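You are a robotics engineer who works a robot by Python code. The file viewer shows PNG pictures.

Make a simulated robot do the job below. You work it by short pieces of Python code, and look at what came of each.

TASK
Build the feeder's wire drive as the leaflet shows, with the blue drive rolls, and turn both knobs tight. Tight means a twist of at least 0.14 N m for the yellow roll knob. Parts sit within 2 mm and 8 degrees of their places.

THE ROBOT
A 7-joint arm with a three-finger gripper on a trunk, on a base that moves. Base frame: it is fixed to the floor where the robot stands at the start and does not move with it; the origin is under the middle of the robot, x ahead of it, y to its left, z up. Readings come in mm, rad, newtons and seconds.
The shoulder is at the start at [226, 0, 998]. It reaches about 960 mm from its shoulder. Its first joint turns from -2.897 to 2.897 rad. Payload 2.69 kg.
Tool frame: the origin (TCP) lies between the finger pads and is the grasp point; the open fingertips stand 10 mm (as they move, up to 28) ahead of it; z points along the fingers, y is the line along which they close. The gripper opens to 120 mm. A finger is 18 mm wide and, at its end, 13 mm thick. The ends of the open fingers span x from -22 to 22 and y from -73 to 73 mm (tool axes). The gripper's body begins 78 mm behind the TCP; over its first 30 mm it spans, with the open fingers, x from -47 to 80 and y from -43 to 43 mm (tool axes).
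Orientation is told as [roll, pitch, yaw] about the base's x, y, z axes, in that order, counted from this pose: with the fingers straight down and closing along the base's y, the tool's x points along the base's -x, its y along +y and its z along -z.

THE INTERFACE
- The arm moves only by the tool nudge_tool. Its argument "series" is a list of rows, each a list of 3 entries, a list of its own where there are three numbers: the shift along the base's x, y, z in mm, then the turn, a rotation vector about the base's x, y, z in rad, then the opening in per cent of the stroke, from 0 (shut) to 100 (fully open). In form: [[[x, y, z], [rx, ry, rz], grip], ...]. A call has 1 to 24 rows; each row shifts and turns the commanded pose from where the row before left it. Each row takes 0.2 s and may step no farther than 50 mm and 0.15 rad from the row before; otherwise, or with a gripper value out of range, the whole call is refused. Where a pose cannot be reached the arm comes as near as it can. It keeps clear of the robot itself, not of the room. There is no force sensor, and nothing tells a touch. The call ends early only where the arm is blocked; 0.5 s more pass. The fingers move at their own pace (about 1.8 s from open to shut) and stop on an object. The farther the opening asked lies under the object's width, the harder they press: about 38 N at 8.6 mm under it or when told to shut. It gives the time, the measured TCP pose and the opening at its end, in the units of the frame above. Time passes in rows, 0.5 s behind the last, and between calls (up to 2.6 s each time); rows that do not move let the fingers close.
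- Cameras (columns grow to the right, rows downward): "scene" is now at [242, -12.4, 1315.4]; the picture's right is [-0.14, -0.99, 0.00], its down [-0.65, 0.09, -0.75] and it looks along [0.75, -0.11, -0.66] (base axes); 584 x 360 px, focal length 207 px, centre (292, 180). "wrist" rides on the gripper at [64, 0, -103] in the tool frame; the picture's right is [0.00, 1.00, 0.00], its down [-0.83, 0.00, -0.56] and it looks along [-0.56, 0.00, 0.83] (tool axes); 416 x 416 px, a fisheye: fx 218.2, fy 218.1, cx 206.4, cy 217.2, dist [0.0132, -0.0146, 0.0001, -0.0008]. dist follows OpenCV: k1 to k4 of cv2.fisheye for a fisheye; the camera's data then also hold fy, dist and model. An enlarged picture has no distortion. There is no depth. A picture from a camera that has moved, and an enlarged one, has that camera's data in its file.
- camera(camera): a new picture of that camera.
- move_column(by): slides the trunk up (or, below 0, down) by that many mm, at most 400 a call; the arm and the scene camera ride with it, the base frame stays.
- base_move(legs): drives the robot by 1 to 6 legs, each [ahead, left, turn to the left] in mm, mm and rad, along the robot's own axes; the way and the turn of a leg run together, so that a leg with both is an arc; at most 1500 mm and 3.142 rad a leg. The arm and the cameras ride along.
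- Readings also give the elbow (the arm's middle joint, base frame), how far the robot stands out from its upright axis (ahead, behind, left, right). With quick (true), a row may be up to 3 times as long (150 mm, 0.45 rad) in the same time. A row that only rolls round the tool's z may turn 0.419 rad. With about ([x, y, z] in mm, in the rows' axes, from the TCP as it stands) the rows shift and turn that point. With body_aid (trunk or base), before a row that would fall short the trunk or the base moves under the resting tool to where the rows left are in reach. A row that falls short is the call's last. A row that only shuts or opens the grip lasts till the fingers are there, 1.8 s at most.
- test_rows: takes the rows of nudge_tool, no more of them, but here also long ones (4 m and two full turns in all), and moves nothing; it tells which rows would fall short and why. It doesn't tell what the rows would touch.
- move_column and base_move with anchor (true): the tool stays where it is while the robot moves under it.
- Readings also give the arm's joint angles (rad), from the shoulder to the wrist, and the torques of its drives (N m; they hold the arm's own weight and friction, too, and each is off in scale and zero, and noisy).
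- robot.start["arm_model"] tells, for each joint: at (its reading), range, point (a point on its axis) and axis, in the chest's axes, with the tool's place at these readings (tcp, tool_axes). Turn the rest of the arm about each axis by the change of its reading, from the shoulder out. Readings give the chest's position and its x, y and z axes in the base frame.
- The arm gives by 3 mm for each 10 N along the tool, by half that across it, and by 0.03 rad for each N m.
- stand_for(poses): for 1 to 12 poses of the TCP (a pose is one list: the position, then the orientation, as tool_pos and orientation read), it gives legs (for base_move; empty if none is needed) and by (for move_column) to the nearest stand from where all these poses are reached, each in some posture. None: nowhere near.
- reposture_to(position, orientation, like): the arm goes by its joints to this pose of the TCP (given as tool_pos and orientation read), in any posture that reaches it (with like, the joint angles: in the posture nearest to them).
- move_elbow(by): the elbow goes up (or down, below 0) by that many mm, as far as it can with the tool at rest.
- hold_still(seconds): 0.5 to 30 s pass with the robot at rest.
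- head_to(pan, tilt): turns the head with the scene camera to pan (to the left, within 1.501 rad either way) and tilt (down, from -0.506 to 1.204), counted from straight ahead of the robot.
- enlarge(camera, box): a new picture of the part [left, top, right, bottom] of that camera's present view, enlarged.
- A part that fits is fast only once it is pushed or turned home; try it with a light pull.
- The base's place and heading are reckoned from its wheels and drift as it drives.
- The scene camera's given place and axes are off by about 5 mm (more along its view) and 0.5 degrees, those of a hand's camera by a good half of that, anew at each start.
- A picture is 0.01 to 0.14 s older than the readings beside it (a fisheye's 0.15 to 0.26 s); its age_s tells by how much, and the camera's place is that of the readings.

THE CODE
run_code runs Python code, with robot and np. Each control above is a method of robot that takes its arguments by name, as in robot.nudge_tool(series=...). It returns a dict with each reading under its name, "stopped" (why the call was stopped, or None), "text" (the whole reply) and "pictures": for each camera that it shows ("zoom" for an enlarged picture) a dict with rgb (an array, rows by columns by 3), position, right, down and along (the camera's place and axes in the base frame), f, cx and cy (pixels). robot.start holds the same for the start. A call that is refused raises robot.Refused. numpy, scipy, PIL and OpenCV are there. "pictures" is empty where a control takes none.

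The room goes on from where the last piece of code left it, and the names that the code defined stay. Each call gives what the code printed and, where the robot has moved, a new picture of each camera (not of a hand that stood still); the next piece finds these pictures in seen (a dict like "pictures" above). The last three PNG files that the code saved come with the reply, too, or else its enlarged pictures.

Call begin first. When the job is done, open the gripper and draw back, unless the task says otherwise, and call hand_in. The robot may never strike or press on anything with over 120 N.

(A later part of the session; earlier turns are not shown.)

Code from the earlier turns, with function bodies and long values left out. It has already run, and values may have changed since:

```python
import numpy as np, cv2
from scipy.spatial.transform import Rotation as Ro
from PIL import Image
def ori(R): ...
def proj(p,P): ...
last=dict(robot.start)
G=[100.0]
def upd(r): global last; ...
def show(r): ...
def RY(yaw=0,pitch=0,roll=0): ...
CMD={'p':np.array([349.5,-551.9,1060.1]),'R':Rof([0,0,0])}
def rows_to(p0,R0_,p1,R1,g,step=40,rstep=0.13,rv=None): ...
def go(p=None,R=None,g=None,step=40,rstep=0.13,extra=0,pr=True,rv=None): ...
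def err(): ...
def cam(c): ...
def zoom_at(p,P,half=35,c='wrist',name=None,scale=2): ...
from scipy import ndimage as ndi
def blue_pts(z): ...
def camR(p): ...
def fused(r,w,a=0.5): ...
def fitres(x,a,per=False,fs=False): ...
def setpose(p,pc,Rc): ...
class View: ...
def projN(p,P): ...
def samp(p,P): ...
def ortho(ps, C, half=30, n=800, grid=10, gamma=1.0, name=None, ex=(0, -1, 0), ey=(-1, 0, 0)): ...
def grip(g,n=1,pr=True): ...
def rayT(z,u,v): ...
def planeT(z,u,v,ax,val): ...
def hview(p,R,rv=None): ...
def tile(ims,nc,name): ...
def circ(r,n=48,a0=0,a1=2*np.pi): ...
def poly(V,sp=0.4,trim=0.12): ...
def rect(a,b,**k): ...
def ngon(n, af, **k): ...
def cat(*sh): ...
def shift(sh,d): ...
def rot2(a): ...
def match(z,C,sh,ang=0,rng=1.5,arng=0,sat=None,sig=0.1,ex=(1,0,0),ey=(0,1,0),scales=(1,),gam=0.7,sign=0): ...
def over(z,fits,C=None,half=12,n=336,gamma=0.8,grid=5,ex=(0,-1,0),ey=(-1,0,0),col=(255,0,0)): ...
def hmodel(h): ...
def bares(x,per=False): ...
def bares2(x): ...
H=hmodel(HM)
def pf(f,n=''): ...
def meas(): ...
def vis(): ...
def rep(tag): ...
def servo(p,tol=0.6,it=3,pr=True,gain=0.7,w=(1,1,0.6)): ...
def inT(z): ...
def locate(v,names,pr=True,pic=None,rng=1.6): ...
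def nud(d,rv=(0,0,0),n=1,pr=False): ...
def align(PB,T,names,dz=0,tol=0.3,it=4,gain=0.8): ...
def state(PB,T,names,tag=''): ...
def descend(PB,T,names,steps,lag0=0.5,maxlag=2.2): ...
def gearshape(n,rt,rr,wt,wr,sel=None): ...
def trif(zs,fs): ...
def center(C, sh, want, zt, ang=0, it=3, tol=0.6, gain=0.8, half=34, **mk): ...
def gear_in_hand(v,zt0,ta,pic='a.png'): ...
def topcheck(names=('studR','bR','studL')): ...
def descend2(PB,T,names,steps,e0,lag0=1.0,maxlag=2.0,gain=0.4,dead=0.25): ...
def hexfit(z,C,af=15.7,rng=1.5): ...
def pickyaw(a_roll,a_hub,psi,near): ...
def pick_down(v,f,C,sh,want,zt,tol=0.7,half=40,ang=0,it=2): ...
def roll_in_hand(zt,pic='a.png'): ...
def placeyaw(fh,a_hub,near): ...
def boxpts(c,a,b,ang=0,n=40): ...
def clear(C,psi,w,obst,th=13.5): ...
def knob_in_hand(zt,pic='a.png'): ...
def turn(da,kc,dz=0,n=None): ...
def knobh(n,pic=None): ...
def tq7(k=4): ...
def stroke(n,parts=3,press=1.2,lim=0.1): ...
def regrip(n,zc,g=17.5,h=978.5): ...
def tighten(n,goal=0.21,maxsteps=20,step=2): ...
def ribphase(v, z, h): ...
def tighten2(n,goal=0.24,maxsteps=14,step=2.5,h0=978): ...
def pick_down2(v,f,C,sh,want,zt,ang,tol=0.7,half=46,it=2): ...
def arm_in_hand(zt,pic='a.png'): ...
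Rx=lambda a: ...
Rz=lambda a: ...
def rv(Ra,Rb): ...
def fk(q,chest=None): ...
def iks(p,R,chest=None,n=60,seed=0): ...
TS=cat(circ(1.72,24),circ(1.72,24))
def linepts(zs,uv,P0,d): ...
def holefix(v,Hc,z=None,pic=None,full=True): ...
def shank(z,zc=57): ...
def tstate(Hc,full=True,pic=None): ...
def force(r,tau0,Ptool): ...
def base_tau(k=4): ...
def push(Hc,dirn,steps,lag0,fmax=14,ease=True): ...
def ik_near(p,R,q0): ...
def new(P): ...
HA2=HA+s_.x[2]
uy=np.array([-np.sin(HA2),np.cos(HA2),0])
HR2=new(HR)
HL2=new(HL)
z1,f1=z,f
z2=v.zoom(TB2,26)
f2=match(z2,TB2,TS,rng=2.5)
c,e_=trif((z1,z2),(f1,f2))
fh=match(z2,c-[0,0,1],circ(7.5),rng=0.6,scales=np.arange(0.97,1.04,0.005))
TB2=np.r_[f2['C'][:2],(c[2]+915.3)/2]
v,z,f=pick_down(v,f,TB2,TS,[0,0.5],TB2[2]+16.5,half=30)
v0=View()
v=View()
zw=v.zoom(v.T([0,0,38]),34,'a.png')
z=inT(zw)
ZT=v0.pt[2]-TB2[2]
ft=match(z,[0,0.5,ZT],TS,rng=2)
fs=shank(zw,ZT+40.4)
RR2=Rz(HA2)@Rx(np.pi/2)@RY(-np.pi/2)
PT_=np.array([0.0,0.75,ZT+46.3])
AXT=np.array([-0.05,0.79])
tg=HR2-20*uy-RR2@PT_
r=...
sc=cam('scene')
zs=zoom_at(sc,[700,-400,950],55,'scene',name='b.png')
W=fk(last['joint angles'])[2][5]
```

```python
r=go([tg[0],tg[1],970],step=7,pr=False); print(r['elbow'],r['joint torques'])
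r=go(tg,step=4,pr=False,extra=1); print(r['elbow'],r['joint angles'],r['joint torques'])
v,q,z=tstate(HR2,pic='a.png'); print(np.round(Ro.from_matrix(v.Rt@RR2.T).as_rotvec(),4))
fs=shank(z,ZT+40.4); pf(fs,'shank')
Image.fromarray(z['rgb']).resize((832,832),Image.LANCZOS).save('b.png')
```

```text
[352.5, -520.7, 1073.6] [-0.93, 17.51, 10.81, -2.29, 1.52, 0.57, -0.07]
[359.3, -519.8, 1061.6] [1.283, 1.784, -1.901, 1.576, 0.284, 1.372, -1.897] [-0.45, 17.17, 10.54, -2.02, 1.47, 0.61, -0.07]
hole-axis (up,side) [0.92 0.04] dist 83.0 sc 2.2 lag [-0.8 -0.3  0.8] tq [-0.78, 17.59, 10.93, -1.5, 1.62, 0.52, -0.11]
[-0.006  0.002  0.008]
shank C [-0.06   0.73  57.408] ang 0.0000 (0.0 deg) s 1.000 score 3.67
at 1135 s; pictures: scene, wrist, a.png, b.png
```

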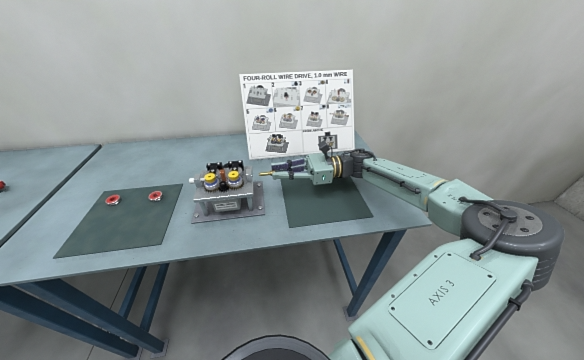

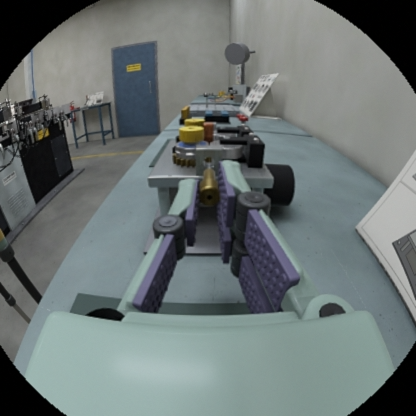

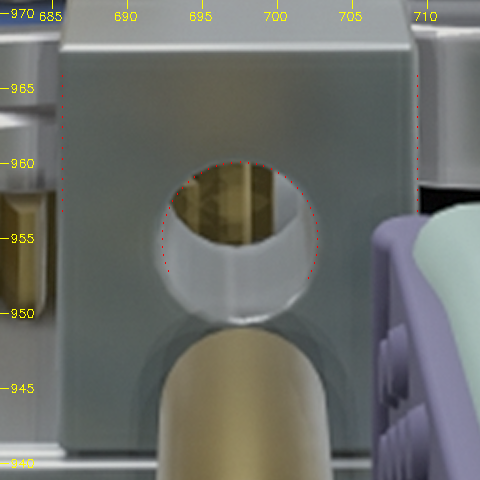

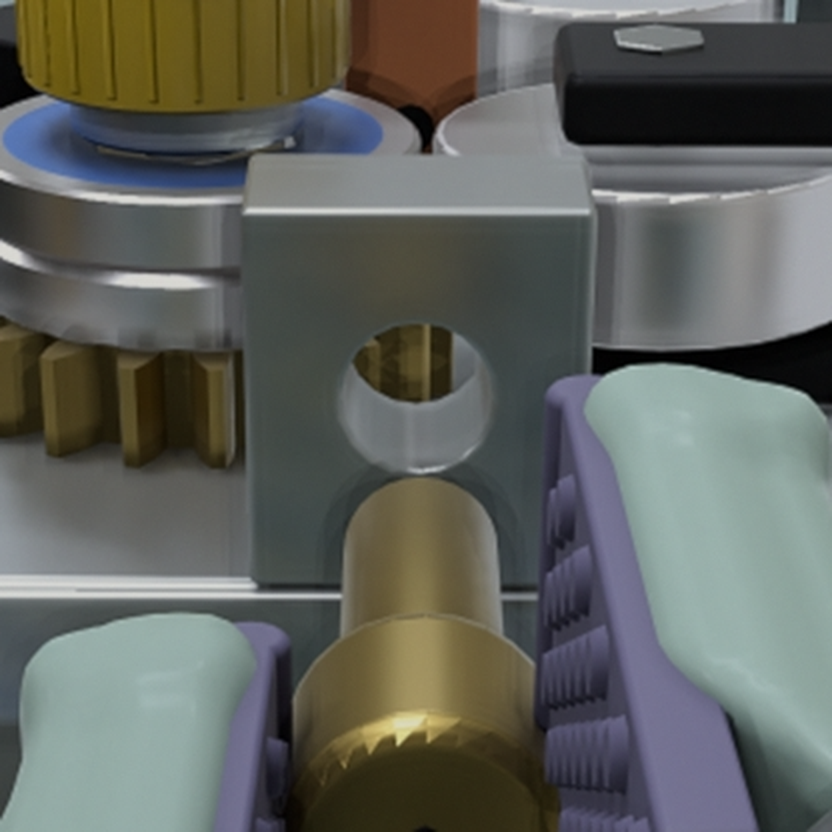

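```python
nud(9*uy+[0,0,0.8],n=3); v,q,z=tstate(HR2)
d=v.Rt@np.r_[0.6*(q[:2]-AXT),0]; nud(d+8*uy,n=3); v,q,z=tstate(HR2,full=False)
assert np.hypot(*(q[:2]-AXT))<1.3
nud(v.Rt@np.r_[0.5*(q[:2]-AXT),0]); tau0=base_tau()
v=push(HR2,uy,[3,3,2,2,2,3,3,3,3,3,2,2,2,1.5,1.5,1.5,1.5,1.5],lag0=0.0,fmax=13)
zw=v.zoom(HR2+[0,0,3],34,'a.png')
sc=cam('scene'); zs=zoom_at(sc,HR2,18,'scene',name='b.png')
```

```text
hole-axis (up,side) [0.13 0.05] dist 75.0 sc 2.1 lag [-0.4  0.7  2.1] tq [-0.69, 17.3, 10.8, -1.72, 1.58, 0.56, -0.08]
hole-axis (up,side) [-0.29 -0.37] dist 66.8 sc 2.1 lag [-1.   0.5  2. ] tq [-0.62, 17.17, 10.82, -1.56, 1.57, 0.53, -0.1]
dist 63.5 lag 0.2 F(x,y,z) [ 0.1  0.3 -0. ] w 13.6
dist 60.8 lag 0.5 F(x,y,z) [ 0.1  0.5 -0. ] w 13.6
dist 58.9 lag 0.6 F(x,y,z) [0.3 1.3 2.2] w 13.6
dist 55.7 lag -0.6 F(x,y,z) [-0.1 -0.3  0.6] w 13.6
dist 55.0 lag 0.7 F(x,y,z) [ 0.1  0.1 -0.1] w 13.6
dist 51.2 lag -0.1 F(x,y,z) [ 0.8 -0.   0.1] w 13.6
dist 47.9 lag -0.4 F(x,y,z) [-0.1  0.1 -0.1] w 13.6
dist 46.6 lag 1.3 F(x,y,z) [ 0.   0.3 -0.2] w 13.6
dist 41.7 lag -0.6 F(x,y,z) [ 0.  -0.1  0.1] w 13.6
dist 39.4 lag 0.1 F(x,y,z) [0.2 0.4 1.1] w 13.6
dist 38.8 lag 1.5 F(x,y,z) [-0.1  0.2  0.1] w 13.6
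dist 35.7 lag 0.4 F(x,y,z) [0.5 0.1 2.4] w 13.6
dist 33.9 lag 0.6 F(x,y,z) [-0.6  0.5  3.3] w 13.6
dist 33.6 lag 1.8 F(x,y,z) [ 0.1  0.9 -0.1] w 13.6
dist 33.8 lag 3.5 F(x,y,z) [ 1.2  4.9 -0.4] w 13.6
dist 33.7 lag 4.9 F(x,y,z) [ 2.2  8.5 -0.4] w 13.6
  blocked
at 1158 s; pictures: scene, wrist, a.png, b.png
```

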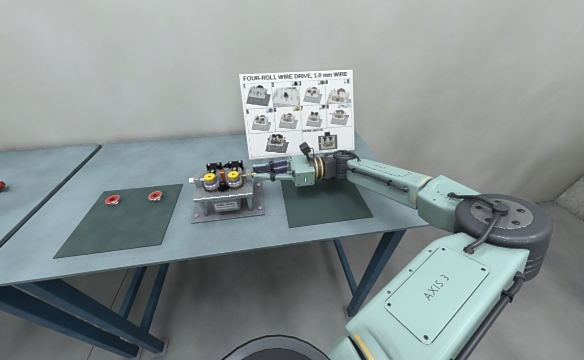

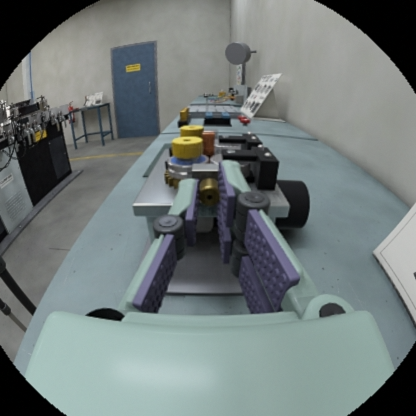

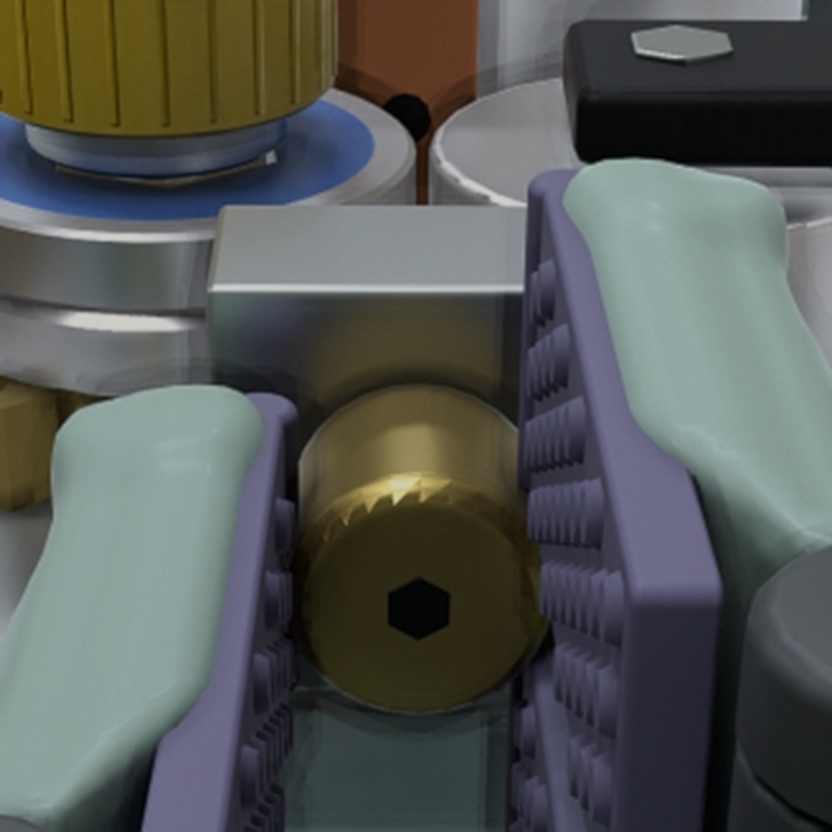

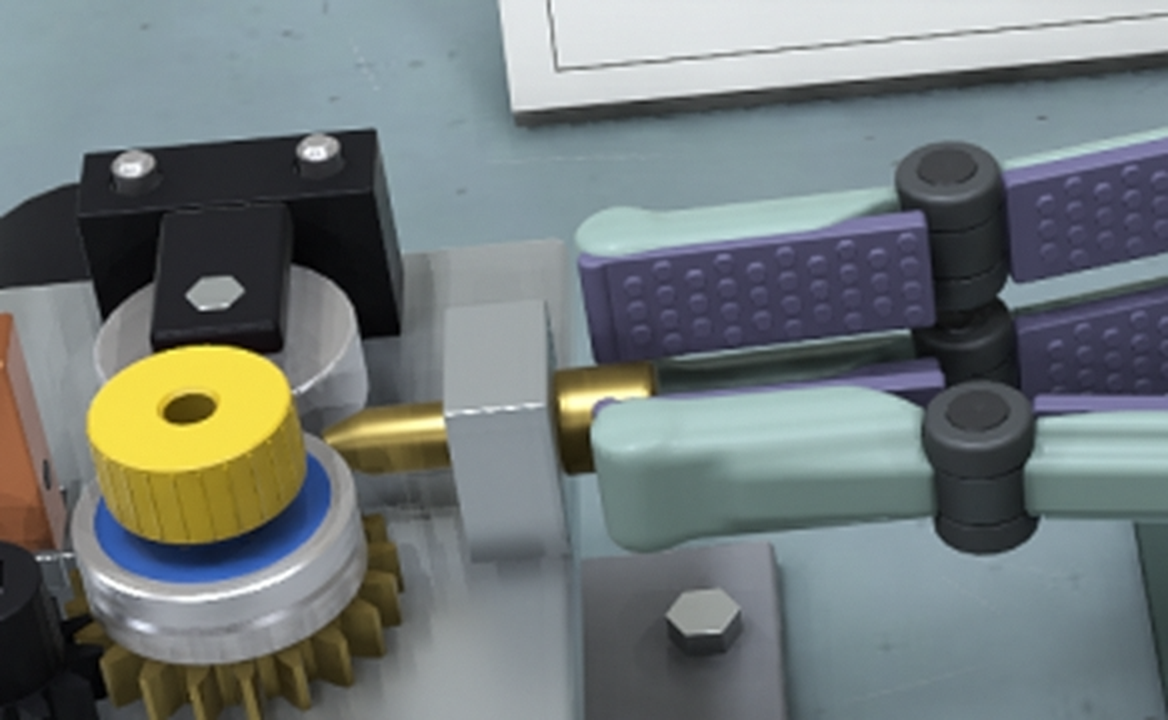

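```python
v=push(HR2,uy,[1.5,1.5],lag0=0.0,fmax=40,ease=False)
v=push(HR2,uy,[-3,-2.5],lag0=0.0,fmax=40,ease=False)
grip(22)
nud(-25*uy,n=6)
v=View(); zw=v.zoom(HR2+[0,-5,3],34,'b.png')
nud(-25*uy,n=2)
r=go(CMD['p']+[0,0,105],step=15,pr=False); print(r['elbow'])
r=go([698,-240,1060],RY(-np.pi/2),rstep=0.1,g=60,extra=1)
r=go([698,-228,1012],step=12,pr=False,extra=1)
v=View(); z=v.zoom(HR2+[0,6,0],36)
Image.fromarray(ortho(z,HR2+[0,8,0],28,n=840,grid=4)).save('a.png'); print(v.pc,HR2)
```

```text
dist 33.2 lag 5.9 F(x,y,z) [ 0.6  9.9 -0.6] w 13.6
dist 33.2 lag 7.4 F(x,y,z) [ 1.1 11.9 -0.9] w 13.6
dist 33.2 lag 4.4 F(x,y,z) [-0.1  6.4 -0.5] w 13.6
dist 33.7 lag 2.4 F(x,y,z) [ 0.7  3.1 -0.4] w 13.6
width 26.7 pos [699.2, -191.6, 954.2] [-0.465, 1.563, -2.022]
[341.1, -515.5, 1109.2]
t 1170.8 pos [697.3, -240.1, 1060.0] ori [-0.008, 0.0, -1.574] w 72.1 stop None
  q [1.018, 2.077, -1.267, 1.56, -1.044, 1.847, -0.869] tq [-0.54, 14.95, 9.06, -3.88, -0.02, -0.08, -0.1] elbow [417.0, -433.0, 1181.7]
[ 698.481 -159.958 1120.16 ] [ 698.225 -159.888  955.3  ]
at 1173 s; pictures: scene, wrist, b.png, a.png
```

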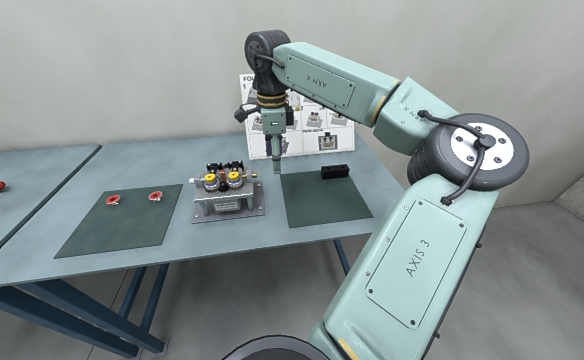

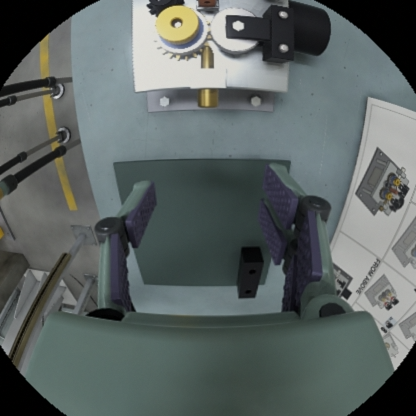

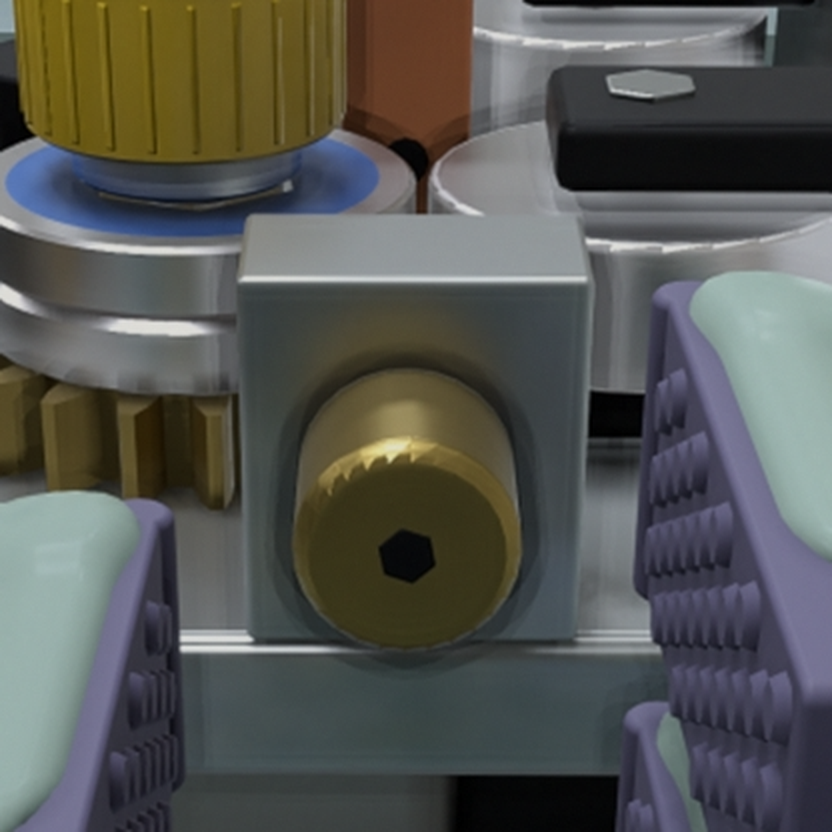

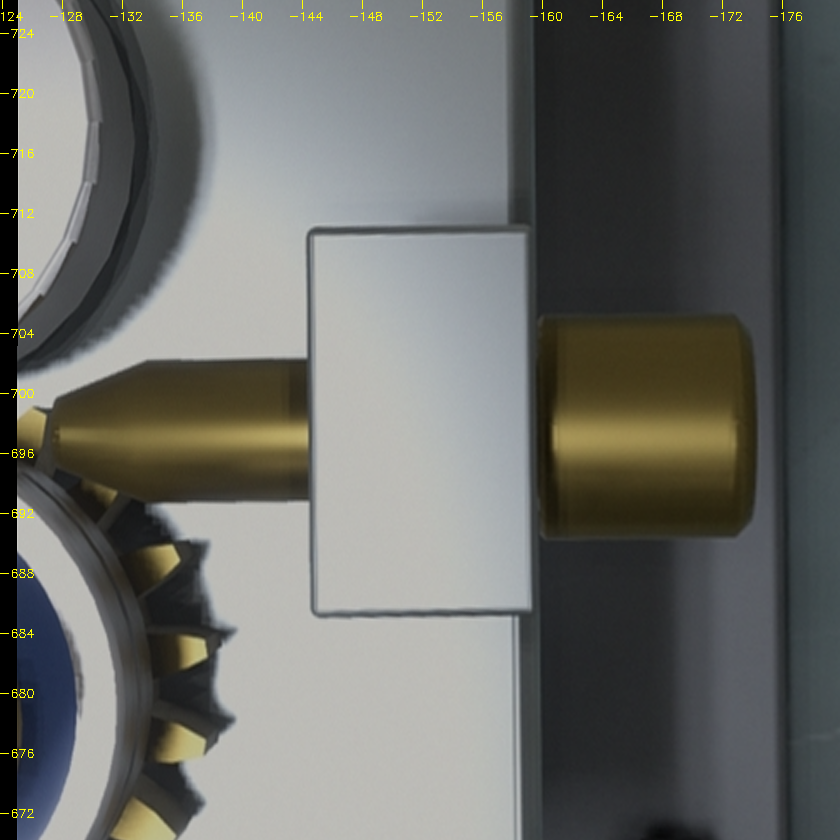

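```python
go([698,-228,1035],pr=False)
go([700,-153,1035],step=20,g=80,pr=False,extra=1)
v1=View(); z1=v1.zoom([705,-85,960],88)
Image.fromarray(ortho(z1,[703,-85,958],96,n=960,grid=20,gamma=0.8)).save('a.png')
BS=ngon(6,7.0)
cs={'L':new([717.1,-60.6,968.3]),'R':new([717.8,-120.6,968.3])}
zb1={n:v1.zoom(c,24) for n,c in cs.items()}
go([697,-78,1035],step=20,pr=False,extra=1)
v2=View(); z2=v2.zoom(HL2+[0,-6,0],34)
Image.fromarray(ortho(z2,HL2+[0,-8,0],26,n=624,grid=4)).save('b.png')
for n,c in cs.items():
    zz=(zb1[n],v2.zoom(c,24)); fs=[match(q_,c,BS,ang=HA2,arng=0.03,rng=2.5,scales=(0.94,0.97,1,1.03,1.06)) for q_ in zz]; print(n,'bolt',trif(zz,fs),[round(f['score'],1) for f in fs])
```

```text
L bolt (array([716.76 , -54.089, 968.706]), [0.19, 0.19]) [5.3, 5.1]
R bolt (array([ 717.85 , -113.809,  968.588]), [0.23, 0.23]) [5.1, 5.2]
at 1177 s; pictures: scene, wrist, a.png, b.png
```

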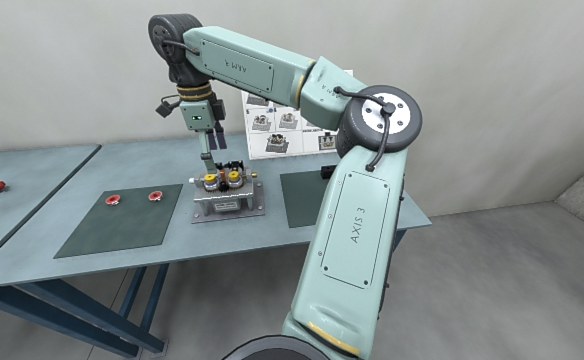

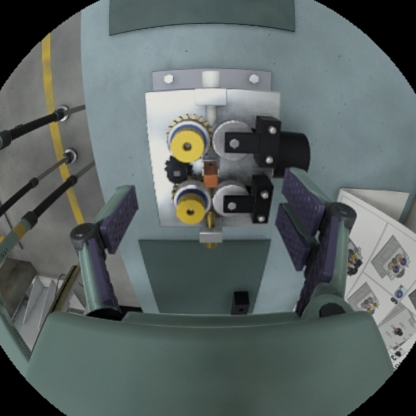

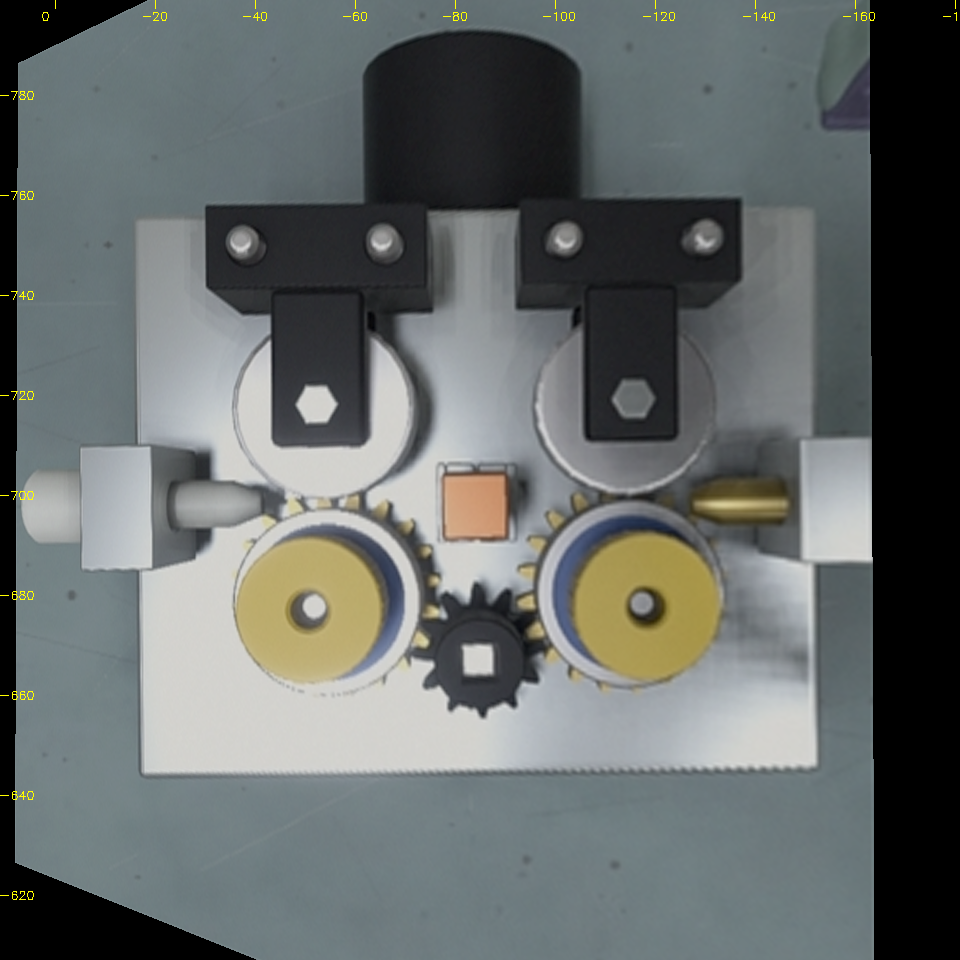

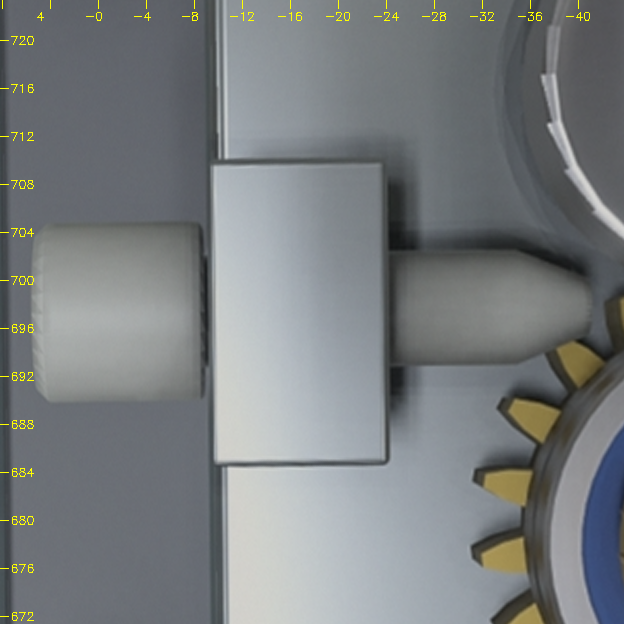

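```python
go([590,-153,1035],step=20,pr=False,extra=1)
v=View()
for n in 'RL':
    c0=new(np.r_[H['stud'+n][:2],977.6]); z=v.zoom(c0-[0,0,5],28); a=np.arctan2(*(v.pc-c0)[1::-1])
    fk_=match(z,c0,cat(circ(4.05),circ(13,24,a+2.2,a+4.1)),rng=2.5); c=fk_['C']
    th=a+np.radians(np.arange(-45,45,0.25)); zz=977.6-np.arange(2.5,10,0.5)
    P=np.stack([c[0]+13.1*np.cos(th)[None]+0*zz[:,None],c[1]+13.1*np.sin(th)[None]+0*zz[:,None],zz[:,None]+0*th[None]],-1)
    im,_=samp(z,P); p=im.astype(float).sum(2).mean(0); p=(p-ndi.gaussian_filter1d(p,8))**2
    print(n,'rib phase',np.degrees(np.angle(np.sum(p*np.exp(24j*th)))/24)%15,'(tightened at R 8.0, L 4.0)')
r=go([540,-420,1090],g=100,step=30,extra=2)
r=upd(robot.hold_still(seconds=3))
sc=cam('scene'); zs=zoom_at(sc,[690,-85,945],34,'scene',name='a.png')
```

```text
R rib phase 9.669120739762109 (tightened at R 8.0, L 4.0)
L rib phase 4.912382741515607 (tightened at R 8.0, L 4.0)
!! None ["out of reach, approached as far as the arm can: row 10 (row 10: the arm would meet the robot's body; short by 14.0 mm and 0.0 rad)"]
t 1181.7 pos [541.6, -406.1, 1087.3] ori [-0.006, -0.006, -1.574] w 119.9 stop None
  q [1.602, 1.953, -0.969, 1.806, -1.007, 2.018, -1.114] tq [-1.1, 13.69, 8.29, -3.62, -0.2, -0.06, -0.04] elbow [245.5, -519.2, 1152.7]
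at 1185 s; pictures: scene, wrist, a.png
```

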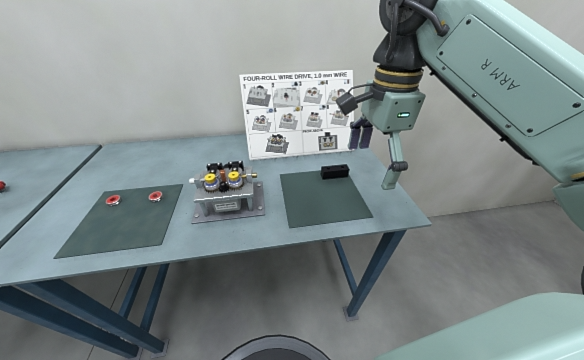

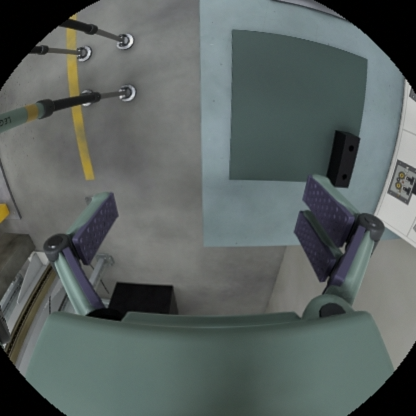

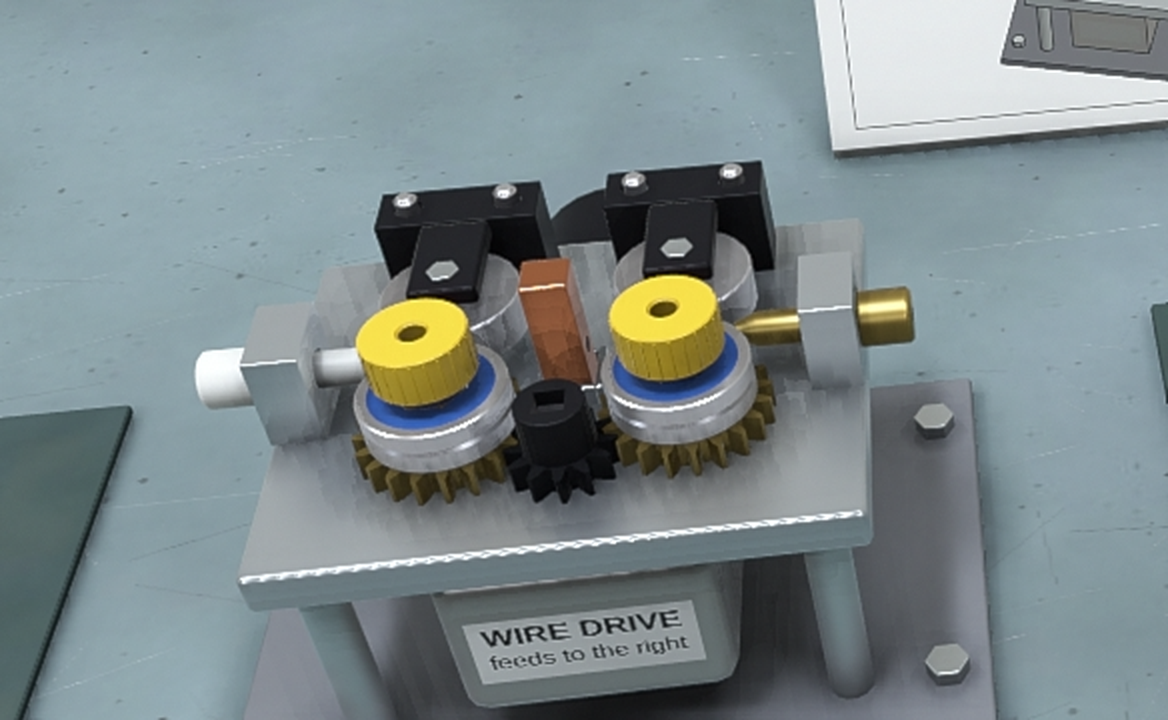

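Request:
hand_in()

```text
Handed in.
```

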